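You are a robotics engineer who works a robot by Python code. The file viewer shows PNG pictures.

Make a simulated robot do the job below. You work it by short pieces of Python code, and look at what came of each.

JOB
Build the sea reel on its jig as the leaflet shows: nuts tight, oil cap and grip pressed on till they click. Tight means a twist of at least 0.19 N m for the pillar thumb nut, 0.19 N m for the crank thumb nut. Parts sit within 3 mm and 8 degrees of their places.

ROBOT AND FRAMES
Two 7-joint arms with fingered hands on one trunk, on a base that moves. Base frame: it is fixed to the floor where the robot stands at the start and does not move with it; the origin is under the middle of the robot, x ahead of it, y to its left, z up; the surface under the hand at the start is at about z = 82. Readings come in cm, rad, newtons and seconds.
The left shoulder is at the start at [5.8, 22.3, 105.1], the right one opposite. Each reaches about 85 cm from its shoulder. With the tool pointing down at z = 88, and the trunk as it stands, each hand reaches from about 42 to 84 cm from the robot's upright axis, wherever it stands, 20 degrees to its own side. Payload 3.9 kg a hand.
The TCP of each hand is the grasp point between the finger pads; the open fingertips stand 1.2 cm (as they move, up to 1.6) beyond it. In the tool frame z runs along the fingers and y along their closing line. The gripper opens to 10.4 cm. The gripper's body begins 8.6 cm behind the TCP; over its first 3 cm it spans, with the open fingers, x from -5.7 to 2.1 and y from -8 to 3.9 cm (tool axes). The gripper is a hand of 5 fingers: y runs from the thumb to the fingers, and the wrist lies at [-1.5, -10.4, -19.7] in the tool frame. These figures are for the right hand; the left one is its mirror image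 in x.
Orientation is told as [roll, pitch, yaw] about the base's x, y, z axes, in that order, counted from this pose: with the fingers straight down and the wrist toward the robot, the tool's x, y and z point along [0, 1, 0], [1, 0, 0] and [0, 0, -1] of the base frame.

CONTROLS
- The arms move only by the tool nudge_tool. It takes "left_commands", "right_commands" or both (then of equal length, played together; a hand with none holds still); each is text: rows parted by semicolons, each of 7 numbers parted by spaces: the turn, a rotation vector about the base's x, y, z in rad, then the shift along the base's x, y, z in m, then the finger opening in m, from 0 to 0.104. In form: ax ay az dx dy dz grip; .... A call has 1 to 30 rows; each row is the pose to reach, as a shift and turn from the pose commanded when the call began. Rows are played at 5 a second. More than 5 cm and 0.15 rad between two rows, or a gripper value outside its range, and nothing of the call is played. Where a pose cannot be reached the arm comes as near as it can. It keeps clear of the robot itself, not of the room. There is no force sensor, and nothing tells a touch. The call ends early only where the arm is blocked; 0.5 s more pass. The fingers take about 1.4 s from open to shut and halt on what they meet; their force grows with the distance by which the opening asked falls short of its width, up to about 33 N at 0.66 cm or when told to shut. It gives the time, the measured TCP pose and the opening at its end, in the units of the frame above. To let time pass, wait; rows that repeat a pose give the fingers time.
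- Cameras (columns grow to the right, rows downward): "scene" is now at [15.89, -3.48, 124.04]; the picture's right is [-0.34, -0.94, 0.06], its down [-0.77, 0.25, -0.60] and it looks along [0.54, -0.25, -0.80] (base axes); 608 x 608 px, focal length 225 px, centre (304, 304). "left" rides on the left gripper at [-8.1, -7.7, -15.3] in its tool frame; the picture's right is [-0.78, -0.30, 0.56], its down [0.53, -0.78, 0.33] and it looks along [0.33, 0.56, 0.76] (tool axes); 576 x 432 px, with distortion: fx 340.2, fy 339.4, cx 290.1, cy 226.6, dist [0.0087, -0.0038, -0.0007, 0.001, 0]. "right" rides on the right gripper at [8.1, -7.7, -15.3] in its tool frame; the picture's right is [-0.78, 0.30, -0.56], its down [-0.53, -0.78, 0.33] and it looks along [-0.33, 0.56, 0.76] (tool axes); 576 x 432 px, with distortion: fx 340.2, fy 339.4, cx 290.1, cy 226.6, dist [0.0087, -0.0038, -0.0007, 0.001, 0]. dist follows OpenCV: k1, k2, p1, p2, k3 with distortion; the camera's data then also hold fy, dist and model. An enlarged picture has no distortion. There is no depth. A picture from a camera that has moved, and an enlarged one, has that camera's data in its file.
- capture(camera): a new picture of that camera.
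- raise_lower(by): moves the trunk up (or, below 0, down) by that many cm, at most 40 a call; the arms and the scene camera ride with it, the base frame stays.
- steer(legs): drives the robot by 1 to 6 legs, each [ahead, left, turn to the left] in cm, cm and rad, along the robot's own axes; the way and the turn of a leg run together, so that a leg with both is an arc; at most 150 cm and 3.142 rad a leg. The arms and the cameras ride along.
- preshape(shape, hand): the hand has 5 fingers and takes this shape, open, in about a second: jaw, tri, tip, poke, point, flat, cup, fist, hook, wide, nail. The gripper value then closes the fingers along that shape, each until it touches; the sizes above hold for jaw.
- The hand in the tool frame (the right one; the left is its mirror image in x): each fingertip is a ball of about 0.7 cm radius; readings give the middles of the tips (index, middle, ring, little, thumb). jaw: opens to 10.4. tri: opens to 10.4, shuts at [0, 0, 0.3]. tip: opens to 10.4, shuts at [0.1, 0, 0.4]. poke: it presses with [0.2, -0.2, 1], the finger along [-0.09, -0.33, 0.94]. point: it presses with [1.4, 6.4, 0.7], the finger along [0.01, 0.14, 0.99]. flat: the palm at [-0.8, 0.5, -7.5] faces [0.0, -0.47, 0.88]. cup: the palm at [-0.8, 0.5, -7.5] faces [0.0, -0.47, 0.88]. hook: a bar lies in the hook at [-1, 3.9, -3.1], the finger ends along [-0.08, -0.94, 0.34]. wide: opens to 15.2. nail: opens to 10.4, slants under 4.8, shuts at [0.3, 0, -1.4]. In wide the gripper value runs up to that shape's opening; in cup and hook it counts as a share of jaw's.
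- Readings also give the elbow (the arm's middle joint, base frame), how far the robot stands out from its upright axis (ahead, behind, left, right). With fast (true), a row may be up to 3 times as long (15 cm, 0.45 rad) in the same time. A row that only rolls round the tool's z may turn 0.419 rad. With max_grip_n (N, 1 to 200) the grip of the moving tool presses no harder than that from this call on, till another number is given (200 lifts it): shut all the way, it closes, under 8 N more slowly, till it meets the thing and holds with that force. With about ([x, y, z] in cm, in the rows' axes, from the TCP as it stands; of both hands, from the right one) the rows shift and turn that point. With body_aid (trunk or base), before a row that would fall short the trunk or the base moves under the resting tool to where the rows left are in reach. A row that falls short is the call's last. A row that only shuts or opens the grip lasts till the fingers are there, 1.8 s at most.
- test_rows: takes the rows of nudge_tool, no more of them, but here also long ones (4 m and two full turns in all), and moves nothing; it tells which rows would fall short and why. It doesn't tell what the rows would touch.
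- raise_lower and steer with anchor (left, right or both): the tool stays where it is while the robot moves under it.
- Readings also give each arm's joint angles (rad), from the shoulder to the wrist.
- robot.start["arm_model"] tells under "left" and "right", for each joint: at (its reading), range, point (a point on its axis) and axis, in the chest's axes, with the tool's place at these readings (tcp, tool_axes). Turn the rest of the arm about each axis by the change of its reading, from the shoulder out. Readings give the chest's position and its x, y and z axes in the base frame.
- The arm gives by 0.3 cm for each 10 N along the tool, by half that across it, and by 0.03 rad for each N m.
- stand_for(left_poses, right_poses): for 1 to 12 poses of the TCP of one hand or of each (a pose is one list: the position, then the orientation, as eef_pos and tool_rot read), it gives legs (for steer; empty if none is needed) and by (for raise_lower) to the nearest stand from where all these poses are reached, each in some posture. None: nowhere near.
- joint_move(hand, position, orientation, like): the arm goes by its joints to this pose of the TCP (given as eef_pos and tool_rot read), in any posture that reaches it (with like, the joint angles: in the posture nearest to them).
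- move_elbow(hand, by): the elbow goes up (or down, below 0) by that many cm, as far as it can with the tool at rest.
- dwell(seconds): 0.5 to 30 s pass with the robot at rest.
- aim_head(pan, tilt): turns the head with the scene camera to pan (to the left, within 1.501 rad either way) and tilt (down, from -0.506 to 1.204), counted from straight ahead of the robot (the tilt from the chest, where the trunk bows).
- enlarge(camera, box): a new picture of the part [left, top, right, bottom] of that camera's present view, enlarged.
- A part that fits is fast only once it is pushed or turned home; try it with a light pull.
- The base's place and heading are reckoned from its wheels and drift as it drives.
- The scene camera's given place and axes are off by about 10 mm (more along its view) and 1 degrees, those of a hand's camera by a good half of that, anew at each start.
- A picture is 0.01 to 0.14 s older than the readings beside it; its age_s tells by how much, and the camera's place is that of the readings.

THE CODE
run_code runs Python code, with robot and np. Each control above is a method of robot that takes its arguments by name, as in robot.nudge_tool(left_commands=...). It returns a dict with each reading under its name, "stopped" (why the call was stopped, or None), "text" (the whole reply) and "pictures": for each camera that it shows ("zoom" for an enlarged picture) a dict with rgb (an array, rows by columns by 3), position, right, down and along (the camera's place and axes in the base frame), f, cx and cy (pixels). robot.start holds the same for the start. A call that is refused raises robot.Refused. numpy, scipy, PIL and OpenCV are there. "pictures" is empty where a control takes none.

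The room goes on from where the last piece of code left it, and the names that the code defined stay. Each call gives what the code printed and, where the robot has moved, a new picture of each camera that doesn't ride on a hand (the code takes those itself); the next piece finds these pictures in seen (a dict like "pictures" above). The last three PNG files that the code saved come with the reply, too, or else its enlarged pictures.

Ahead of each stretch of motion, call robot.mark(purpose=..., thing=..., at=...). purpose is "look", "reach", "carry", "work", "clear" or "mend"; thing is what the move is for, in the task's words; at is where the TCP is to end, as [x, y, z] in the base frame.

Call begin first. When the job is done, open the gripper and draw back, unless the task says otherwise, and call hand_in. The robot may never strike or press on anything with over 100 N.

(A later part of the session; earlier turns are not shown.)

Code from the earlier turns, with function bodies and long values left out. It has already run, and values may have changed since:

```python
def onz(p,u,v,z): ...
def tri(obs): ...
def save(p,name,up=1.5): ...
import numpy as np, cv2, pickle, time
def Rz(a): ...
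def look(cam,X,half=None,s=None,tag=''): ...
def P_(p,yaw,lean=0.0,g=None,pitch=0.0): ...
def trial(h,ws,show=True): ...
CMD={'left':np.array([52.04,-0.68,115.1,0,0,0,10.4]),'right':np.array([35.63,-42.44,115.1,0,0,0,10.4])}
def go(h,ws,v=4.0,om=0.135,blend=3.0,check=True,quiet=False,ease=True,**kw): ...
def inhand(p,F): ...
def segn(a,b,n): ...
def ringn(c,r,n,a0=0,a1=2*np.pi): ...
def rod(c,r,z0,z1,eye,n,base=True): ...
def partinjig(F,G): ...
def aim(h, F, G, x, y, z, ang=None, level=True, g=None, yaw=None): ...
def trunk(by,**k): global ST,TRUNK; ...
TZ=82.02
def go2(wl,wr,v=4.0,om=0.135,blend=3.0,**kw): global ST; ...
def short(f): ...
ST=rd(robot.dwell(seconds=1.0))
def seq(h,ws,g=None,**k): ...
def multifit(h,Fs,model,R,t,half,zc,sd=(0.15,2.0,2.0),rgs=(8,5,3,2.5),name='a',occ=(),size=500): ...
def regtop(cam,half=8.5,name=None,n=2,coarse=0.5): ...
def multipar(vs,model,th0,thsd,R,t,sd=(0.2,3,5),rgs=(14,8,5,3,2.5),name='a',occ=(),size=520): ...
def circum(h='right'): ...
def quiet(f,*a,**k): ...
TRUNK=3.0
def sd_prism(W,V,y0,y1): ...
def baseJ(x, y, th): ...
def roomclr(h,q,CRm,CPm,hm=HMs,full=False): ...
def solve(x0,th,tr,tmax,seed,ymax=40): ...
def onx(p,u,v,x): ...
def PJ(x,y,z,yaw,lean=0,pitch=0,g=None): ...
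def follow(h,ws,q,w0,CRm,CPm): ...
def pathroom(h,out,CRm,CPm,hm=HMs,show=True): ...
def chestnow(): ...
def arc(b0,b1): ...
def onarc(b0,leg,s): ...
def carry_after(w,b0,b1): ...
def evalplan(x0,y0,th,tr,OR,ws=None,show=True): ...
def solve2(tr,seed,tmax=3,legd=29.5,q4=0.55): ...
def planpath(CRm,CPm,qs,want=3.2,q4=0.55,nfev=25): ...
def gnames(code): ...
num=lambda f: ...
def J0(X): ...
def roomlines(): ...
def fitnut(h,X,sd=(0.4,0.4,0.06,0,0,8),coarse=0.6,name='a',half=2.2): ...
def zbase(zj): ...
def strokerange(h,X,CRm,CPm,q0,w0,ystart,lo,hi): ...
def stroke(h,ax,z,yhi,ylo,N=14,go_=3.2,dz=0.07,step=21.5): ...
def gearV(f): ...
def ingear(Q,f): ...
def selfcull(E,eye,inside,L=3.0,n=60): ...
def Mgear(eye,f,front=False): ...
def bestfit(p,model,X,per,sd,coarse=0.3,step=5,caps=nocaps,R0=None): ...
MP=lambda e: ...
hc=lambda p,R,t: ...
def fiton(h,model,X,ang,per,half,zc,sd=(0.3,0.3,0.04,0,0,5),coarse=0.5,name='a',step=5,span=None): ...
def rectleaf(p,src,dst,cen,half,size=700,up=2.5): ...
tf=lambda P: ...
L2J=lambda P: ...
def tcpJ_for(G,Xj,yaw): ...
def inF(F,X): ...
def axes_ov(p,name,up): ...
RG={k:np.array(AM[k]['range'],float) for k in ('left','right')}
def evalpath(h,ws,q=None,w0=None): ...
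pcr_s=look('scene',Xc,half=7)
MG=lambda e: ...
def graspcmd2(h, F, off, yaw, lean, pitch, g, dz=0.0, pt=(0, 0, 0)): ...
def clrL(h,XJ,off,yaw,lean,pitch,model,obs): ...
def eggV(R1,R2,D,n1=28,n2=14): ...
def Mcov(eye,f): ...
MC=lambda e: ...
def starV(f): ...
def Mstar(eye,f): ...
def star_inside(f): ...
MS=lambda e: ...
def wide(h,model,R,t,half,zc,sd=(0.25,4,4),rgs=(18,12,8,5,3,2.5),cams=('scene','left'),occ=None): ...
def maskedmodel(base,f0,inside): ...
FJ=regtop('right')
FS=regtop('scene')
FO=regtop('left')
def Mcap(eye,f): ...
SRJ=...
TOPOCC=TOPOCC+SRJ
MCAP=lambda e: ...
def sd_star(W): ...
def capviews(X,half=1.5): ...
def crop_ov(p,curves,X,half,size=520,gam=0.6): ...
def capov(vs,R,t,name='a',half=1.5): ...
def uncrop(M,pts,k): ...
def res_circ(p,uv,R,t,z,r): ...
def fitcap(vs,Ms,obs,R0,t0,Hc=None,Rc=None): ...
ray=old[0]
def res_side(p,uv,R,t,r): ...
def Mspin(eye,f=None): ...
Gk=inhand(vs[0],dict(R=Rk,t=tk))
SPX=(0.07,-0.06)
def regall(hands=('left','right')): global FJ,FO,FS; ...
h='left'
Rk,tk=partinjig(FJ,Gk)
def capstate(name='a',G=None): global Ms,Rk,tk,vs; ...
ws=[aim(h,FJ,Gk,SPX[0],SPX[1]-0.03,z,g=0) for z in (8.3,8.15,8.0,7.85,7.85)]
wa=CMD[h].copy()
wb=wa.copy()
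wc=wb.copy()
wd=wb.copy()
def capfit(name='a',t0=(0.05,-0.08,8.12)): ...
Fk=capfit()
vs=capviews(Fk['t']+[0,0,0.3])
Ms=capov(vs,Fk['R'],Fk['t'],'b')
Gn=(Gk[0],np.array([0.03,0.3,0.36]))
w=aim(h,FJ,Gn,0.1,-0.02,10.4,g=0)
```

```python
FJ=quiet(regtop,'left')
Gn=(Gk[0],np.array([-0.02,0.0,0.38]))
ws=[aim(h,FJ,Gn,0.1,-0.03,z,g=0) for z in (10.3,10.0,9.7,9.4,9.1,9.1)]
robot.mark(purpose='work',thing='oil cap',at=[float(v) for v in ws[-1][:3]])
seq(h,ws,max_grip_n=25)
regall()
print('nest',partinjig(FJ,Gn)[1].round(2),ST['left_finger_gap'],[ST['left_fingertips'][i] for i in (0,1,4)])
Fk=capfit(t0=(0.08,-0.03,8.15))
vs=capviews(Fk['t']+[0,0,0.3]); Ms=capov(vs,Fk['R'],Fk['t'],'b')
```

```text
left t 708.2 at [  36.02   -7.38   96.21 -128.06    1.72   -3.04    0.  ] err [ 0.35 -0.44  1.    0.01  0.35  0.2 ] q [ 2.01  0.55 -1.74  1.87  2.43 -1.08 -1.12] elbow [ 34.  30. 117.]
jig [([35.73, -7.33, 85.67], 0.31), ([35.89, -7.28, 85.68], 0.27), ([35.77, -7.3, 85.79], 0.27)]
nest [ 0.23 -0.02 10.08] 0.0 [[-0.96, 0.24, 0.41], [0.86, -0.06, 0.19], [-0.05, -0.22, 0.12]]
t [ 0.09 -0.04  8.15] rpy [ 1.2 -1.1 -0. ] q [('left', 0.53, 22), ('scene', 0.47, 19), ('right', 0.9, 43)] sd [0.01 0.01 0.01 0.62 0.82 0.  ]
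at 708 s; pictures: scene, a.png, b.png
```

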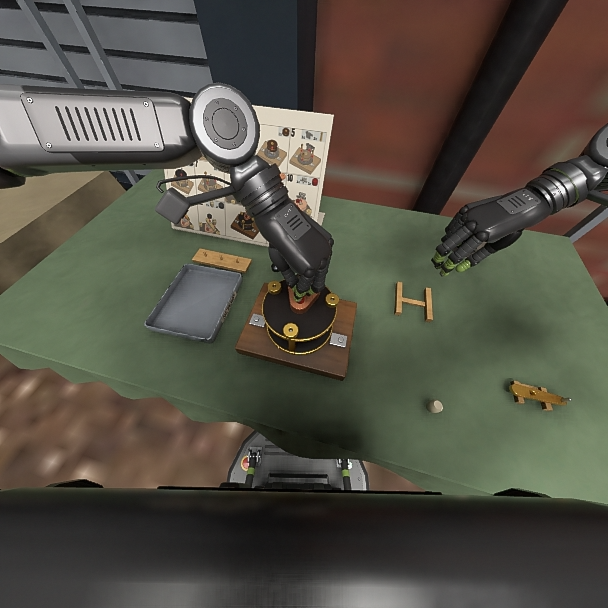

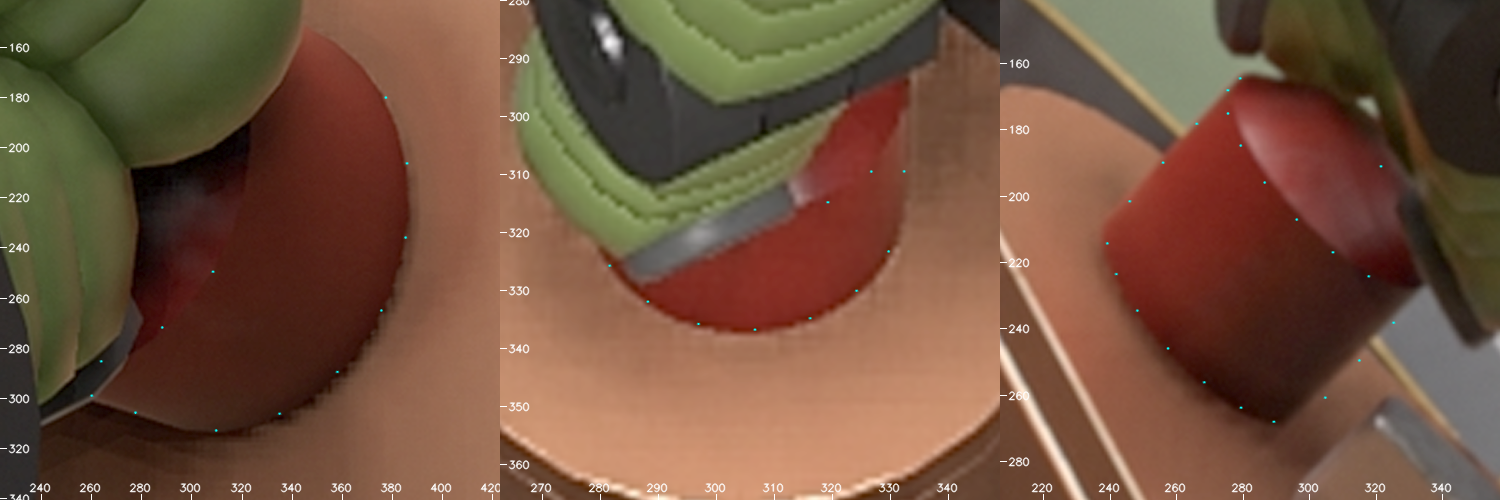

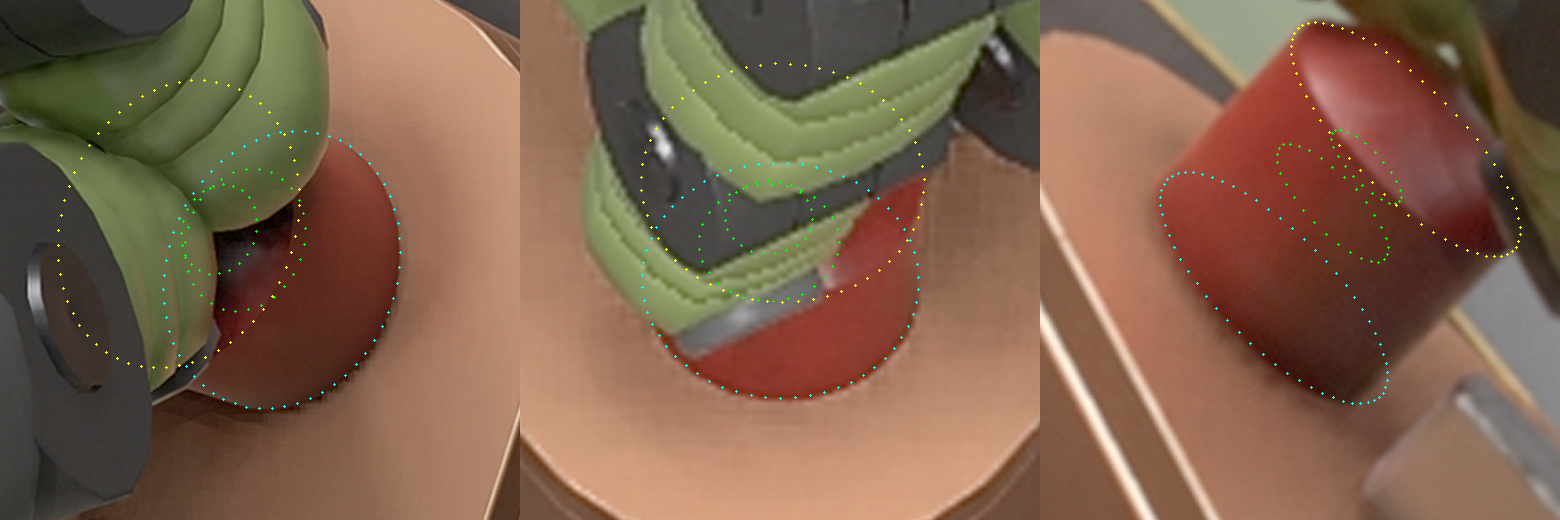

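```python
wa=CMD[h].copy()
wb=wa.copy(); wb[2]+=0.7; wc=wa.copy(); wc[2]+=1.35; wd=wc.copy(); wd[6]=2.5
robot.mark(purpose='work',thing='oil cap',at=[float(v) for v in wd[:3]])
seq(h,[wb,wc,wd])
regall()
Fk=capfit(t0=(0.08,-0.03,8.18))
vs=capviews(Fk['t']+[0,0,0.3]); Ms=capov(vs,Fk['R'],Fk['t'],'b')
```

```text
left t 709.6 at [  35.85   -7.47   96.5  -128.29    1.43   -3.09    2.55] err [ 0.18 -0.53 -0.06 -0.22  0.06  0.14] q [ 2.01  0.55 -1.73  1.87  2.43 -1.1  -1.11] elbow [ 34.  30. 117.]
jig [([35.72, -7.39, 85.59], 0.27), ([35.88, -7.29, 85.7], 0.27), ([35.65, -7.32, 85.68], 0.28)]
t [ 0.1  -0.05  8.15] rpy [1.3 0.2 0. ] q [('left', 0.78, 47), ('scene', 0.26, 43), ('right', 0.88, 48)] sd [0.01 0.01 0.01 0.55 0.54 0.  ]
at 710 s; pictures: scene, a.png, b.png
```

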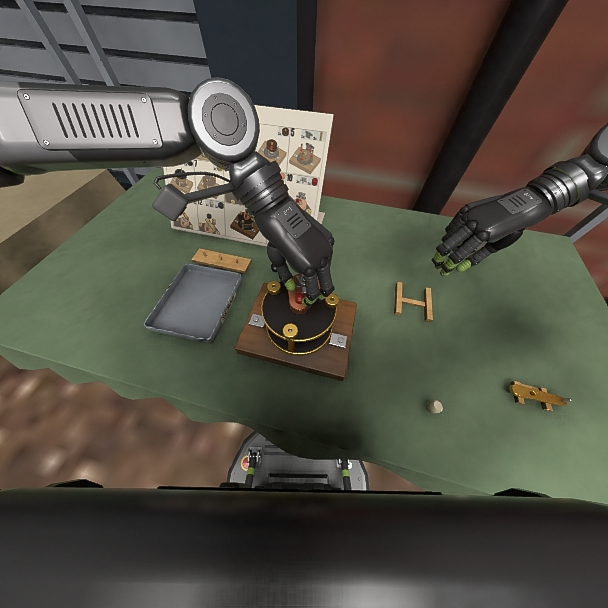

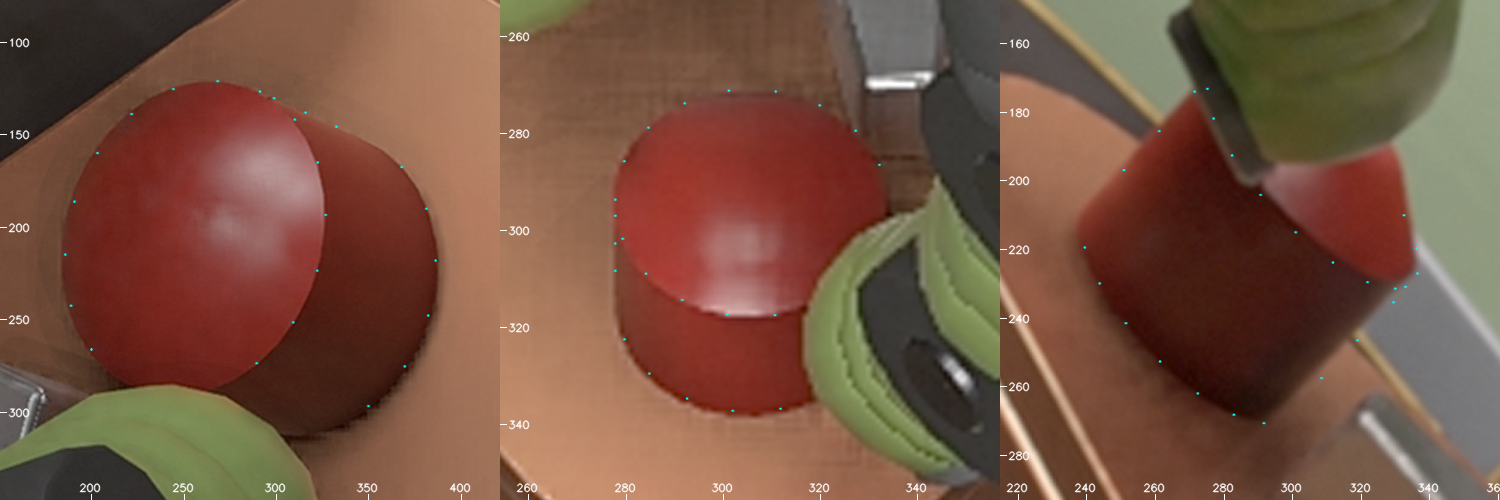

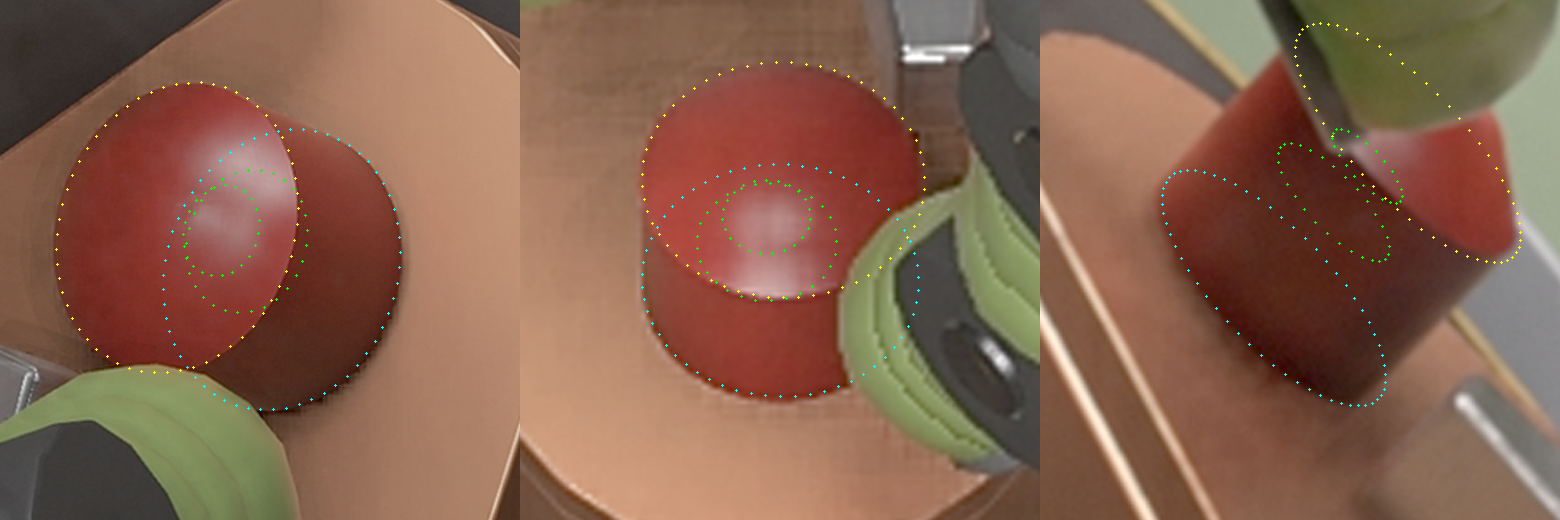

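```python
Gn=(Gk[0],np.array([0.03,-0.1,0.36]))
ws=[aim(h,FJ,Gn,0.1,-0.05,z,g=2.3) for z in (9.6,9.1,8.98)]
w4=ws[-1].copy(); w4[6]=0
robot.mark(purpose='work',thing='oil cap',at=[float(v) for v in w4[:3]])
seq(h,ws+[w4]*6,max_grip_n=2.5)
print(ST['left_finger_gap'],ST['left_fingertips'])
regall()
Fk=capfit(t0=(0.1,-0.05,8.15))
```

```text
left t 712.5 at [  35.83   -7.49   95.05 -128.34    1.6    -3.44    1.05] err [ 0.25 -0.56 -0.04 -0.26 -0.02  0.18] q [ 1.98  0.55 -1.74  1.88  2.41 -1.07 -1.12] elbow [ 34.  30. 117.]
1.05 [[-0.92, 0.99, 0.43], [0.94, 0.85, 0.41], [2.47, -0.61, -5.93], [3.61, -0.8, -6.48], [-0.09, -1.45, 0.36]]
jig [([35.78, -7.4, 85.65], 0.3), ([35.88, -7.28, 85.69], 0.28), ([35.66, -7.33, 85.68], 0.27)]
t [ 0.1  -0.06  8.13] rpy [1.2 0.9 0. ] q [('left', 0.48, 21), ('scene', 0.49, 22), ('right', 0.25, 5)] sd [0.01 0.02 0.02 0.94 0.76 0.  ]
at 713 s; pictures: scene, a.png
```

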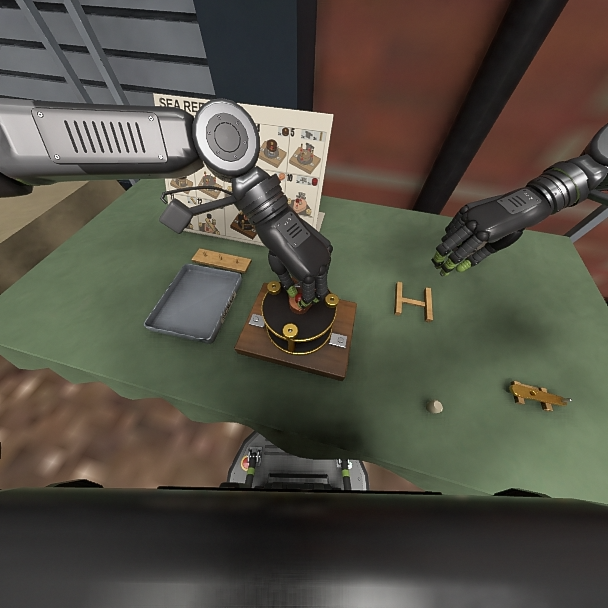

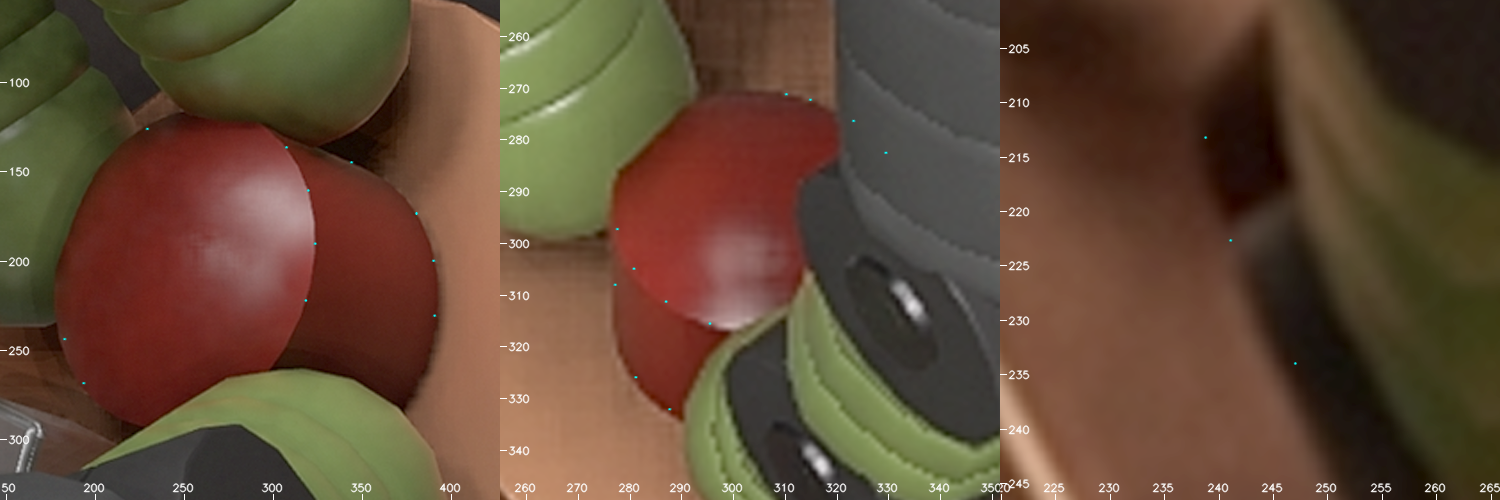

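```python
w0=CMD[h].copy(); ws=[]
for dz in (0.12,0.26,0.4):
    w=w0.copy(); w[2]+=dz; ws.append(w)
robot.mark(purpose='work',thing='oil cap',at=[float(v) for v in ws[-1][:3]])
seq(h,ws)
regall()
print('nest',partinjig(FJ,Gn)[1].round(2),ST['left_finger_gap'],[ST['left_fingertips'][i] for i in (0,1,4)])
Fk=capfit(t0=(0.1,-0.05,8.25))
vs=capviews(Fk['t']+[0,0,0.3]); Ms=capov(vs,np.eye(3),np.array([0.1,-0.05,8.15]),'b')
```

```text
left t 713.6 at [  35.73   -7.43   95.4  -128.34    1.6    -3.44    1.03] err [ 0.15 -0.5  -0.09 -0.26 -0.02  0.18] q [ 1.98  0.56 -1.74  1.88  2.41 -1.08 -1.11] elbow [ 34.  30. 117.]
jig [([35.81, -7.38, 85.55], 0.27), ([35.88, -7.27, 85.7], 0.27), ([35.65, -7.33, 85.69], 0.28)]
nest [ 0.09 -0.01  9.45] 1.03 [[-0.92, 0.99, 0.43], [0.94, 0.98, 0.42], [-0.03, -1.57, 0.2]]
t [ 0.09 -0.05  8.14] rpy [1.4 0.3 0. ] q [('left', 0.65, 23), ('scene', 0.27, 26), ('right', 0.29, 18)] sd [0.01 0.02 0.01 0.92 0.79 0.  ]
at 714 s; pictures: scene, a.png, b.png
```

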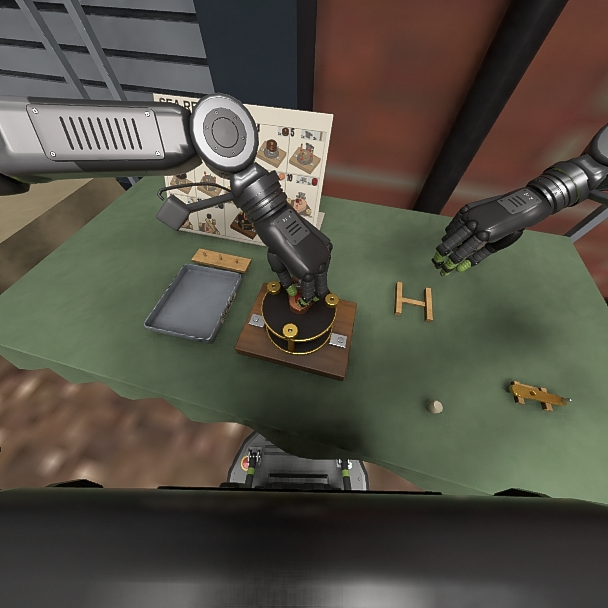

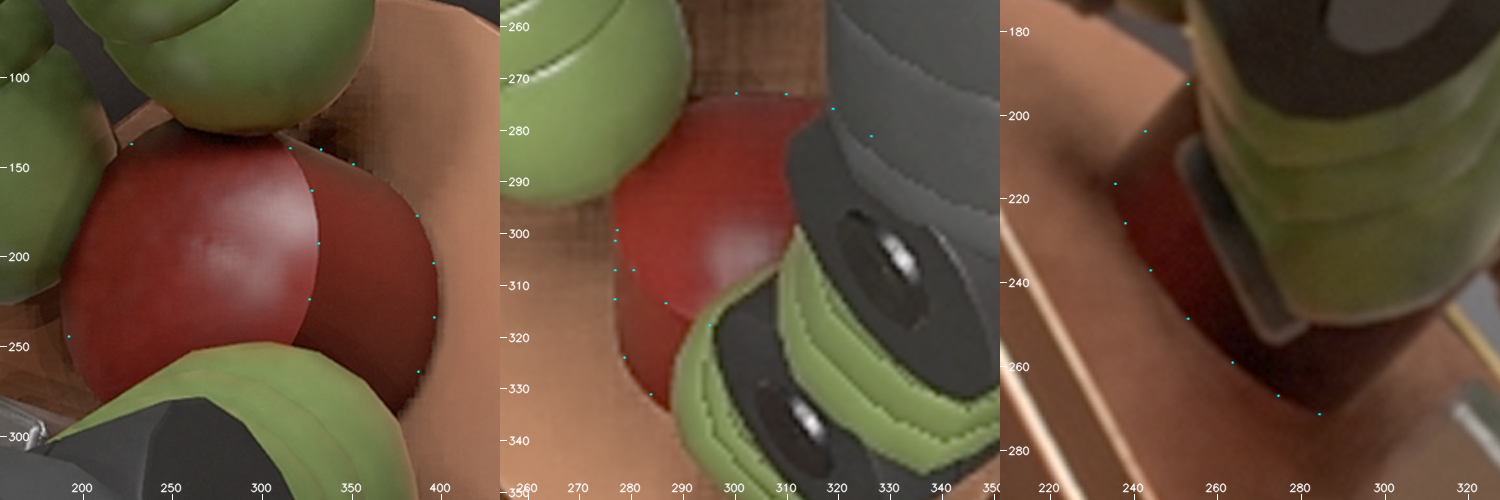

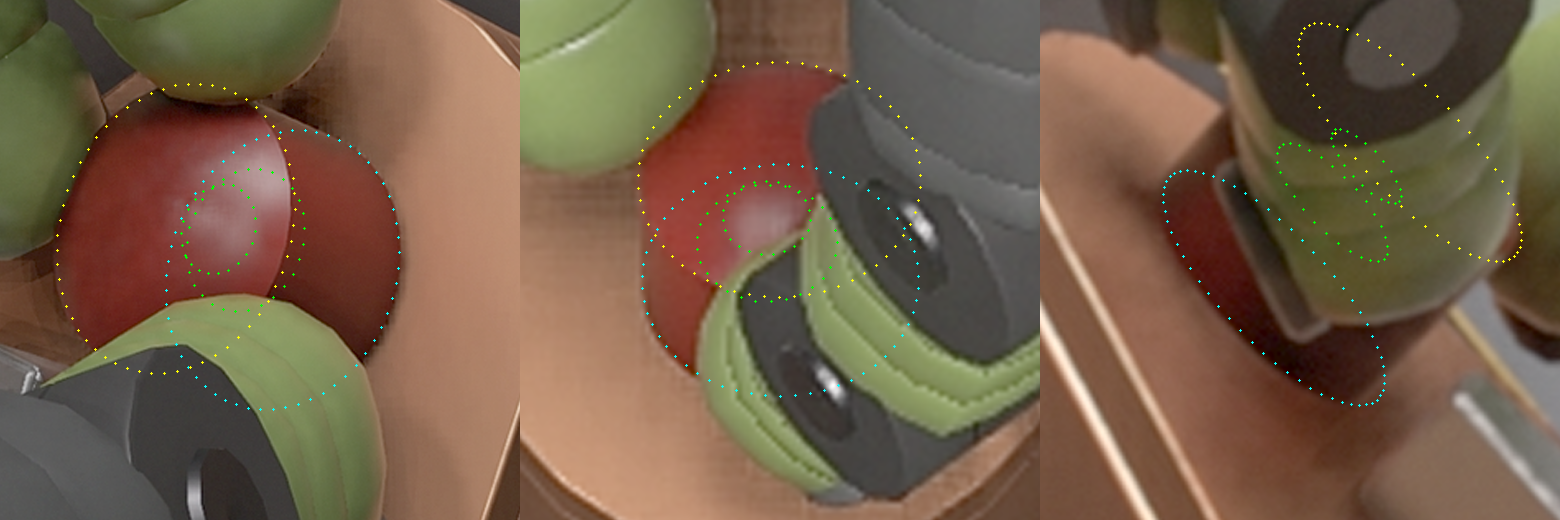

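```python
TOPOCC=TOPOCC+[((0.1,-0.05,8.6),(0.1,-0.05,8.75),0.85)]
SPIN_FREE=False
def crankV(f):
    # tail circle at -Dt (radius R1), pin circle at +Dp (radius R2)
    V=eggV(f['R1'],f['R2'],f['Dt']+f['Dp'],14,10); V[:,0]-=f['Dt']; return V
def Mcrank(eye,f):
    V=crankV(f); n=len(V); E=[]
    for i in range(n):
        a,b=V[i],V[(i+1)%n]; e=b-a; vis=np.array([e[1],-e[0]])@(eye[:2]-a)>0
        m=26 if i in (13,23) else 2
        E.append(segn([*a,f['H']],[*b,f['H']],m))
        if vis: E.append(segn([*a,0],[*b,0],m))
    E+=[ringn((0,0,f['H']),f['rb'],24)]+rod((f['Dp'],0),f['rp'],f['H']+0.1,f['H']+f['Hp']-0.3,eye,8,False)+[ringn((f['Dp'],0,f['H']+f['Hp']),f['rp']*0.55,10)]
    return E
CK=dict(R1=1.2,R2=0.8,Dt=2.3,Dp=5.0,H=0.8,rb=0.48,rp=0.33,Hp=1.6)
for z in (83.6,83.8,84.0,84.3):
    A_=onz(pcr_s,408/1.4,428/1.4,z); B_=onz(pcr_s,512/1.4,345/1.4,z); print(z,A_.round(2),B_.round(2),np.linalg.norm(B_-A_).round(2),np.degrees(np.arctan2(*(B_-A_)[[1,0]])).round(1))
pcr2=look('scene',np.array([22.3,-51,83.5]),half=5); save(pcr2,'a',1.4)
for yaw in (150,165,175):
    ws=[P_([32,-47,94],140,0,4,-4),P_([23,-50,89],yaw,0,4,0),P_([22.7,-50,83.8],yaw,0,4,0)]
    ok,mar,out=evalpath('right',ws); best=pathroom('right',out[::2],*chestnow(),show=False)
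    print(yaw,ok,mar.round(2),best['poleR'],trial('right',ws,show=False)[1][:150])
```

```text
83.6 [ 22.51 -50.44  83.6 ] [ 21.2  -55.26  83.6 ] 4.99 -105.2
83.8 [ 22.45 -50.29  83.8 ] [ 21.15 -55.08  83.8 ] 4.97 -105.2
84.0 [ 22.4  -50.13  84.  ] [ 21.1  -54.91  84.  ] 4.95 -105.2
84.3 [ 22.32 -49.9   84.3 ] [ 21.03 -54.64  84.3 ] 4.92 -105.2
150 True [0.74 0.9  0.5  0.48 0.44 0.03 0.76] (4.7, 'upper', [-1.0, -44.0, 88.0]) every row is in reach
165 False [0.31 0.95 0.03 0.44 0.44 0.03 0.6 ] (4.8, 'upper', [-2.0, -45.0, 85.0]) right hand would fall short: row 8, 9 (row 8: joint 3, 6 at its end (1 is at the shoulder); short by 1.2 cm and 0.052 rad; another posture of the arm 
175 False [0.06 0.97 0.03 0.4  0.44 0.03 0.51] (4.9, 'upper', [-2.0, -45.0, 84.0]) right hand would fall short: row 9, 10 (row 9: joint 3, 6 at its end (1 is at the shoulder); short by 1.8 cm and 0.105 rad; another posture of the arm
at 714 s; pictures: scene, a.png
```

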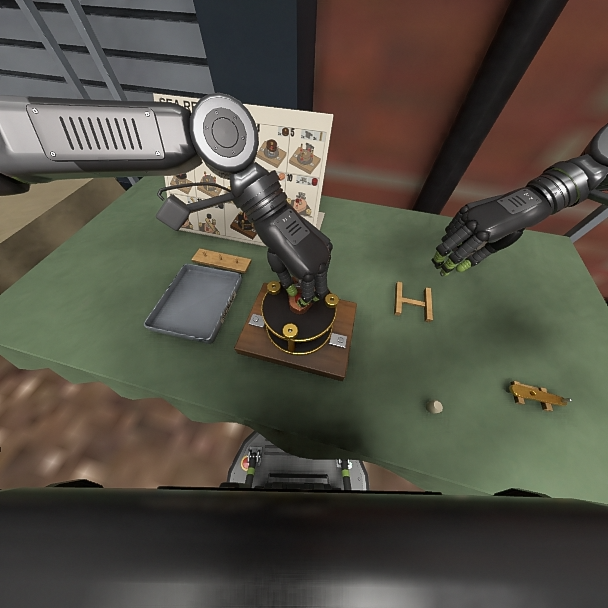

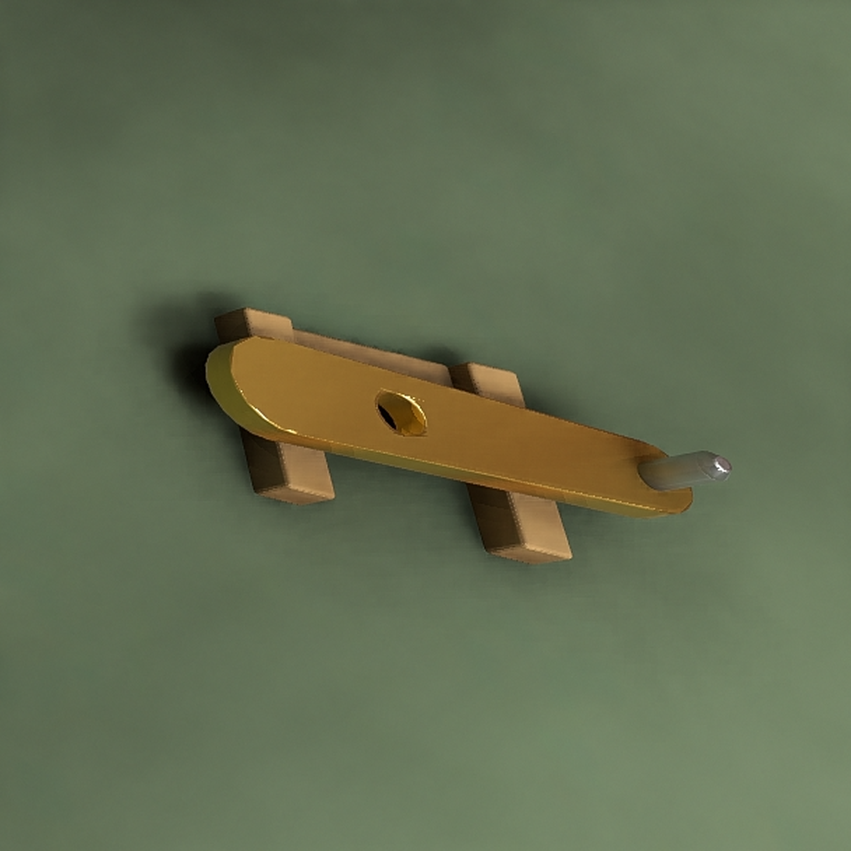

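```python
C,c=chestnow()
q0=np.array(ST['right_joint angles'])
for dz in (0,4,8,12):
    for yaw,lean in ((167,0),(167,-5),(167,5)):
        ws=[P_([32,-47,94],140,0,4,-4),P_([23,-50,89],yaw,lean,4,0),P_([22.5,-50.3,83.8],yaw,lean,4,0)]
        out=follow('right',[CMD['right']+[0,0,0.01,0,0,0,0]]*2+ws,q0,CMD['right'],C,c+[0,0,dz])
        Q=np.array([o[1] for o in out]); mar=np.minimum(Q-RG['right'][:,0],RG['right'][:,1]-Q)[-1]
        print(dz,yaw,lean,all(o[2] for o in out[3:]),mar.round(2))
print(robot.stand_for(right_poses=[[22.5,-50.3,83.8,0,0,float(np.radians(167))]])['text'][:400])
for yaw in (-120,-90,-60,-150):
    ws=[P_([34,-12,101],yaw,0,4,0),P_([21,-31,92],yaw,0,4,0),P_([20.4,-31.5,84],yaw,0,4,0)]
    ok,mar,out=evalpath('left',ws)
    print('left',yaw,ok,mar.round(2),trial('left',ws,show=False)[1][:200])
```

```text
0 167 0 False [1.72 0.95 1.25 0.44 0.96 0.11 0.57]
0 167 -5 False [1.32 0.92 0.86 0.47 0.93 0.11 0.48]
0 167 5 False [1.09 0.98 0.62 0.41 1.   0.07 0.67]
4 167 0 True [1.5  0.98 0.9  0.47 1.03 0.21 0.54]
4 167 -5 True [1.5  0.95 0.9  0.5  0.99 0.23 0.44]
4 167 5 True [1.5  1.02 0.9  0.45 1.07 0.18 0.63]
8 167 0 True [1.58 1.03 0.85 0.52 1.09 0.32 0.51]
8 167 -5 True [1.58 1.   0.85 0.54 1.04 0.35 0.4 ]
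8 167 5 True [1.58 1.06 0.85 0.49 1.13 0.29 0.61]
12 167 0 True [1.65 1.08 0.81 0.58 1.13 0.43 0.48]
12 167 -5 True [1.65 1.05 0.81 0.61 1.08 0.46 0.37]
12 167 5 True [1.65 1.12 0.8  0.56 1.18 0.4  0.58]
legs: []
by: 0.0
left -120 True [0.78 0.05 0.57 0.62 0.42 0.95 1.95] every row is in reach
left -90 True [0.28 0.03 0.55 0.42 0.46 0.97 1.86] every row is in reach
left -60 True [0.03 0.03 0.32 0.29 0.46 0.77 1.23] every row is in reach
left -150 True [0.93 0.03 0.72 0.66 0.35 0.66 1.74] every row is in reach
at 714 s; pictures: scene
```

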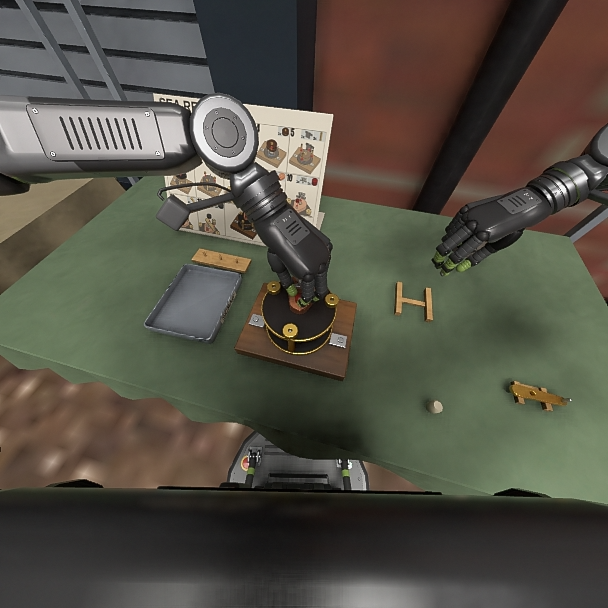

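```python
print(short(trunk)[:700])
wa=CMD['left'].copy(); wa[6]=2.4; wb=wa.copy(); wb[2]+=0.8
robot.mark(purpose='clear',thing='oil cap',at=[float(wb[0]),float(wb[1]),float(wb[2]+6)])
seq('left',[wa,wb],max_grip_n=200)
trunk(6)
print(CMD,ST['chest position'],ST['left_eef_pos'],ST['right_eef_pos'],TRUNK)
ws=[P_([32,-47,95],140,0,4,-4),P_([23,-50,89],167,0,4,0),P_([22.5,-50.3,83.8],167,0,4,0)]
ok,mar,out=evalpath('right',ws); best=pathroom('right',out[::2],*chestnow(),show=False)
print(ok,mar.round(2),best['poleR'],trial('right',ws,show=False)[1][:150])
```

```text
robot .raise_lower () 'by' by build_map k dict_merge call_function_ex =>r; rd + NULL r call1 =>ST; TRUNK by += =>TRUNK; r 'stopped' [] to_bool if_false print + NULL 'STOPPED' r 'stopped' [] call2 pop_top CMD get_iter for_iter =>h; k .get + NULL|self 'anchor' call1 h 'both' L2 contains_op if_false CMD h [] 2 copy copy [] by += swap swap store_subscr stat + NULL h call1 pop_top jump_backward end_for pop_top print + NULL ST 'chest position' [] ST 'trunk travel left (down, up)' [] call2 pop_top return_const None
left t 715.3 at [  35.78   -7.43   96.24 -128.34    1.6    -3.44    2.37] err [ 0.2  -0.5  -0.05 -0.26 -0.02  0.18] q [ 1.99  0.55 -1.72  1.88  2.42 -1.1  -1.1 ] elbow [ 34.  30. 117.]
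left t 716.6 at [  35.81   -7.38  102.07 -128.11    1.43   -3.61    2.39] err [ 0.23 -0.45 -0.22 -0.03 -0.19  0.01] q [ 1.35  0.43 -1.01  1.81  1.96 -1.57 -0.83] elbow [ 34.  27. 108.]
right t 716.6 at [ 42.09 -35.48 101.87 102.79  -0.06 -12.09   2.94] err [ 0.09 -0.48 -0.13  0.29 -0.06 -0.09] q [ 1.08  0.98 -0.62  1.57  2.11 -1.77 -1.14] elbow [ 20. -57. 106.]
[-0.02, -7.51, 115.2] [-26.8, 12.4]
{'left': array([  35.578,   -6.931,  102.294, -128.082,    1.624,   -3.616,    2.4  ]), 'right': array([ 42. , -35. , 102. , 102.5,   0. , -12. ,   3. ])} [-0.02, -7.51, 115.2] [35.81, -7.38, 102.07] [42.09, -35.48, 101.87] 9.0
True [1.73 1.04 1.25 0.52 0.7  0.03 0.53] (4.9, 'upper', [-2.0, -45.0, 87.0]) every row is in reach
at 717 s; pictures: scene
```

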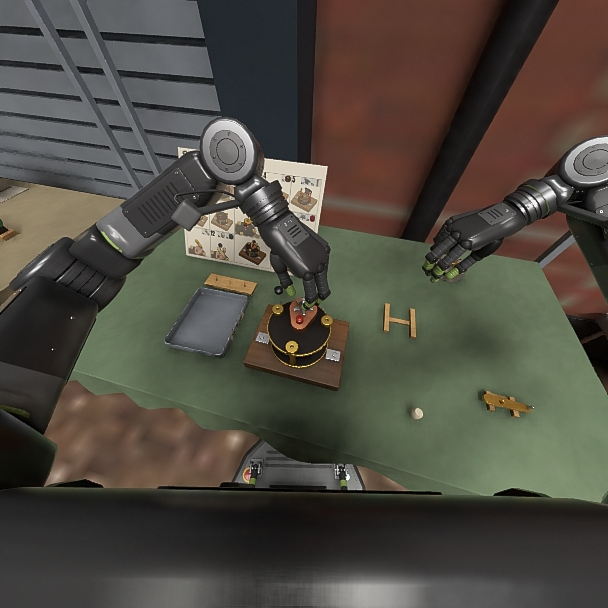

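```python
LW2=P_([42.3,20.6,98],-102.5,0,2.4,-12)
wl=[P_([38,4,102],-118,0,2.4,-7),LW2]
wr=[P_([32,-46,96],140,0,4.2,-4),P_([22.8,-50,88.6],167,0,4.2,0)]
ok,mar,out=evalpath('left',wl); best=pathroom('left',out[::2],*chestnow(),show=False); print(ok,mar.round(2),best['board'],trial('left',wl,show=False)[1][:100])
print(trial('right',wr,show=False)[1][:100])
robot.mark(purpose='reach',thing='crank',at=[22.8,-50,88.6])
go2(wl,wr,blend=5)
h='right'
pk_r=look('right',np.array([22.2,-51.2,83.6]),half=5.5); save(pk_r,'a',1.7)
pk_s=look('scene',np.array([22.2,-51.2,83.6]),half=5.5); save(pk_s,'b',1.3)
```

```text
True [1.63 0.89 1.57 0.66 0.7  0.38 1.74] (26.1, 'hand', [-1.0, 27.0, 98.0]) every row is in reach
every row is in reach
left t 719.8 at [  42.53   20.15   98.06 -102.56   -0.23  -11.97    2.39] err [ 0.23 -0.45  0.06 -0.06 -0.23  0.03] q [ 1.04  1.08 -0.75  1.6   2.14 -1.63 -1.25] elbow [ 19.  43. 107.]
   tips [[-0.92, 1.88, 0.41], [0.8, 1.9, 0.38], [2.51, -0.68, -5.66], [3.76, -0.83, -6.21], [-0.09, -2.03, 0.23]] chest [-0.3, -7.24, 115.45]
right t 719.8 at [ 22.71 -50.48  88.55 167.65  -0.23  -0.06   4.12] err [-0.09 -0.48 -0.05  0.65 -0.23 -0.06] q [ 0.92  1.53 -1.07  2.    1.87 -1.9  -2.45] elbow [  6. -62. 114.]
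at 720 s; pictures: scene, a.png, b.png
```

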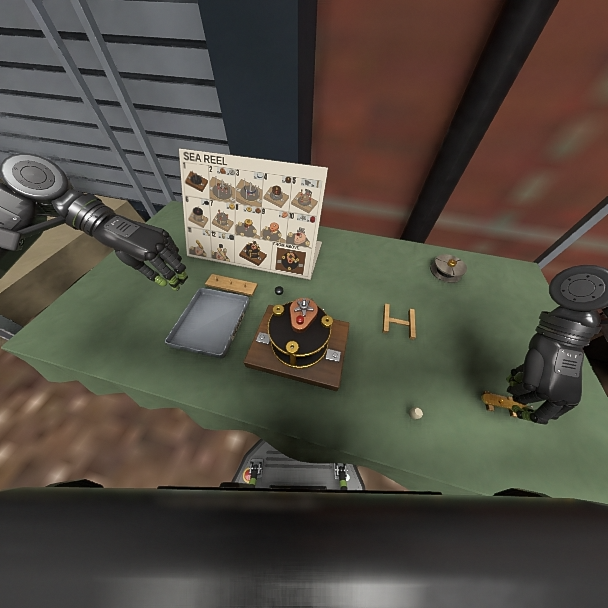

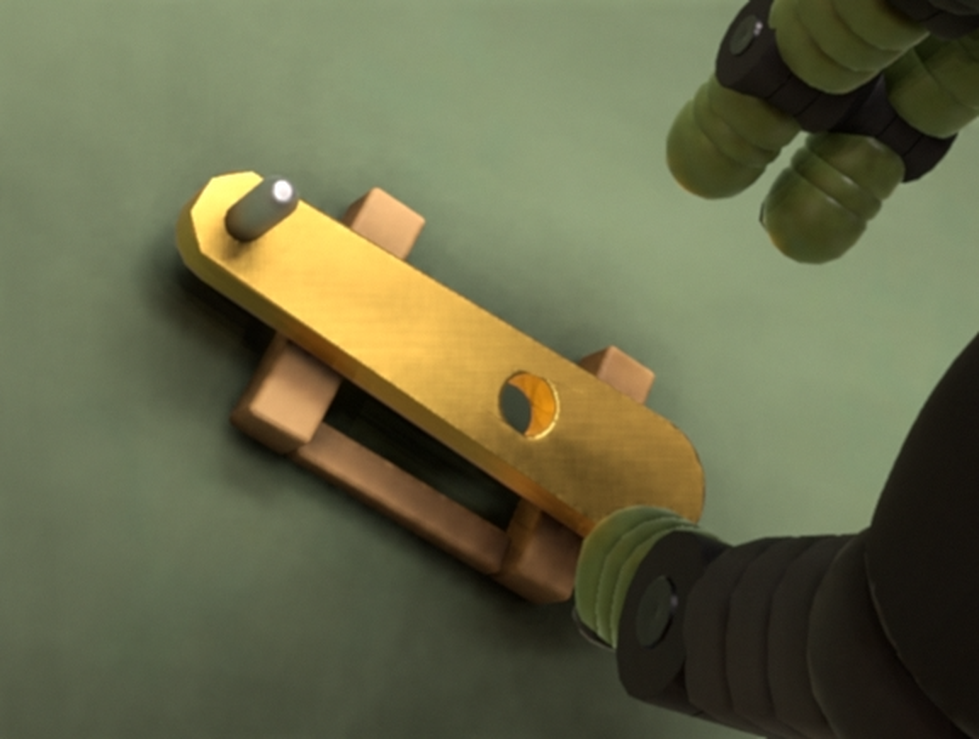

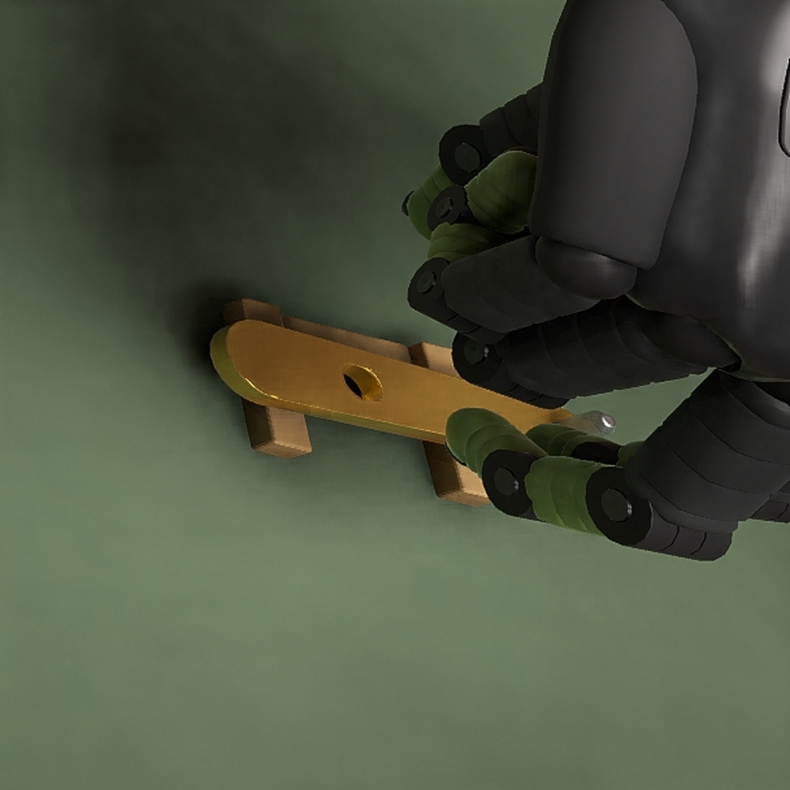

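```python
print('hole',tri([(pk_r,529/1.7,405/1.7),(pk_s,363/1.3,383/1.3)]))
print('pin top',tri([(pk_r,281/1.7,190/1.7),(pk_s,607/1.3,422/1.3)]))
for z in (83.6,83.8,84.0):
    A_=onz(pk_r,529/1.7,405/1.7,z); B_=onz(pk_r,244/1.7,223/1.7,z); print(z,A_.round(2),np.linalg.norm(B_-A_).round(2),np.degrees(np.arctan2(*(B_-A_)[[1,0]])).round(1))
# heights of the rest from its upright edges (foot on the table)
def upright(p,foot,top,s):
    F_=onz(p,foot[0]/s,foot[1]/s,TZ); o,d=ray(p,top[0]/s,top[1]/s)
    tt=((F_[:2]-o[:2])@d[:2])/(d[:2]@d[:2]); return (o+d*tt).round(2),F_.round(2)
print('bar',upright(pk_r,(231,419),(253,413),1.7),upright(pk_r,(283,455),(308,443),1.7))
A_=onz(pk_r,529/1.7,405/1.7,83.8)
Fm=multipar([pk_r],Mcrank,CK,dict(R1=0.15,R2=0.1,Dt=0.2,H=0.15,rb=0.04,rp=0.04,Hp=0.3),Rz(np.radians(-105.2)),np.r_[A_[:2],83.0],sd=(0.15,0.5,2),rgs=(14,8,5,3,2.5),name='a',size=800)
def toC(X): return ((X-Fm['t'])@Fm['R']).round(2)
for nm,(u,v) in dict(b1a=(253,413),b1b=(308,443),b1c=(378,189),b1d=(425,221),b2a=(613,346),b2b=(654,374),b2c=(520,570)).items(): print(nm,toC(onz(pk_r,u/1.7,v/1.7,83.0)))
for z in (82.5,83.0): print('link',z,[toC(onz(pk_r,u/1.7,v/1.7,z)) for u,v in ((322,423),(505,530),(305,450),(495,560))])
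```

```text
hole (array([ 22.525, -50.457,  83.622]), [0.01, 0.01])
pin top (array([ 21.224, -55.345,  84.997]), [0.03, 0.03])
83.6 [ 22.53 -50.44  83.6 ] 5.06 -104.4
83.8 [ 22.59 -50.54  83.8 ] 5.01 -104.4
84.0 [ 22.66 -50.65  84.  ] 4.96 -104.4
bar (array([ 23.59, -54.29,  82.85]), array([ 23.54, -54.33,  82.02])) (array([ 23.82, -53.46,  83.  ]), array([ 23.84, -53.45,  82.02]))
t [ 22.54 -50.53  82.93] rpy [   0.1    0.1 -104.5] q [('right', 0.22, 165)] sd [0.03 0.03 0.08 0.42 0.48 0.23]
{'R1': 1.053, 'R2': 0.735, 'Dt': 2.416, 'H': 0.763, 'rb': 0.481, 'rp': 0.29, 'Hp': 1.492}
b1a [3.41 2.   0.07]
b1b [2.52 1.97 0.07]
b1c [ 3.42 -1.94  0.08]
b1d [ 2.52 -1.94  0.08]
b2a [-1.27 -1.96  0.07]
b2b [-2.16 -1.95  0.07]
b2c [-1.26  1.98  0.07]
link 82.5 [array([ 2.34,  1.45, -0.43]), array([-1.  ,  1.41, -0.43]), array([ 2.37,  1.92, -0.43]), array([-1.04,  1.88, -0.43])]
link 83.0 [array([2.47, 1.63, 0.07]), array([-0.79,  1.58,  0.07]), array([2.51, 2.08, 0.07]), array([-0.83,  2.04,  0.07])]
at 720 s; pictures: a.png
```

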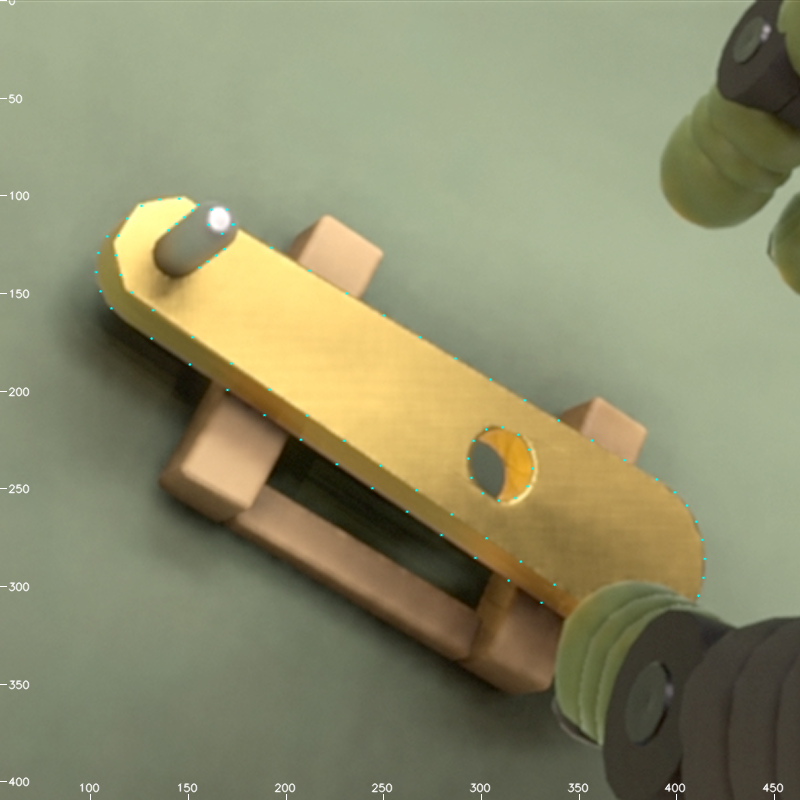

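```python
CK.update(R1=1.053,R2=0.735,Dt=2.42,H=0.78,rb=0.48,rp=0.29,Hp=1.49)
def crank_inside(W):
    x,y,z=W[...,0],W[...,1],W[...,2]
    return (np.hypot(x-5,y)<0.27)&(z>0.7)&(z<2.2)
MK=lambda e: selfcull(Mcrank(e,CK),e,crank_inside)
Fm['cmd']=pk_r['cmd'][h].copy(); Fm['R']=Rz(np.radians(-104.5)); Fm['t'][2]=82.92
w2=graspcmd2(h,Fm,(0,0,0.33+0.45),165.5+1-0.6,0,-2,3.2,pt=(0.55,0,0)); print(w2.round(2))
wm=w2.copy(); wm[2]+=1.8
print(trial(h,[wm,w2],show=False)[1][:120])
robot.mark(purpose='reach',thing='crank',at=[float(v) for v in w2[:3]])
go(h,[wm,w2],v=1.8,blend=1)
Fk2=fiton(h,MK,Fm['t'],-104.5,360,5.5,0.5,sd=(0.2,0.2,0.05,0,0,1),coarse=0.3,span=2)
Gr=inhand(Fk2['views'][0],Fk2); print((Gr[0]@np.array([0.55,0,0])+Gr[1]).round(2),np.round(Gr[0],3),[ST['right_fingertips'][i] for i in (0,1,4)])
```

```text
[ 22.45 -50.62  83.73 165.9    0.    -2.     3.2 ]
every row is in reach
right t 721.7 at [ 22.44 -50.8   83.87 166.33  -0.06  -1.95   3.21] err [-0.01 -0.18  0.14  0.43 -0.06  0.05] q [ 0.84  1.48 -1.13  1.92  1.8  -1.81 -2.49] elbow [  7. -62. 112.]
   tips [[0.86, 2.32, 0.39], [-0.91, 2.32, 0.41], [-2.47, -0.68, -5.47], [-3.56, -0.8, -6.1], [-0.01, -2.41, 0.37]] chest [-0.31, -7.23, 115.45]
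t [ 22.53 -50.42  82.93] rpy [   0.     0.  -104.7] q (0.26, 155, 157) sd [0.02 0.02 0.04 0.   0.   0.21]
part [ 22.53 -50.42  82.93] [   0.     0.  -104.7] (0.26, 155, 157) in tool [-0.48  0.06  0.82]
[0.07 0.06 0.82] [[ 1.     0.016 -0.   ]
 [ 0.016 -0.999  0.033]
 [ 0.    -0.033 -0.999]] [[0.86, 2.32, 0.39], [-0.91, 2.32, 0.41], [-0.01, -2.41, 0.37]]
at 722 s; pictures: scene, a.png
```

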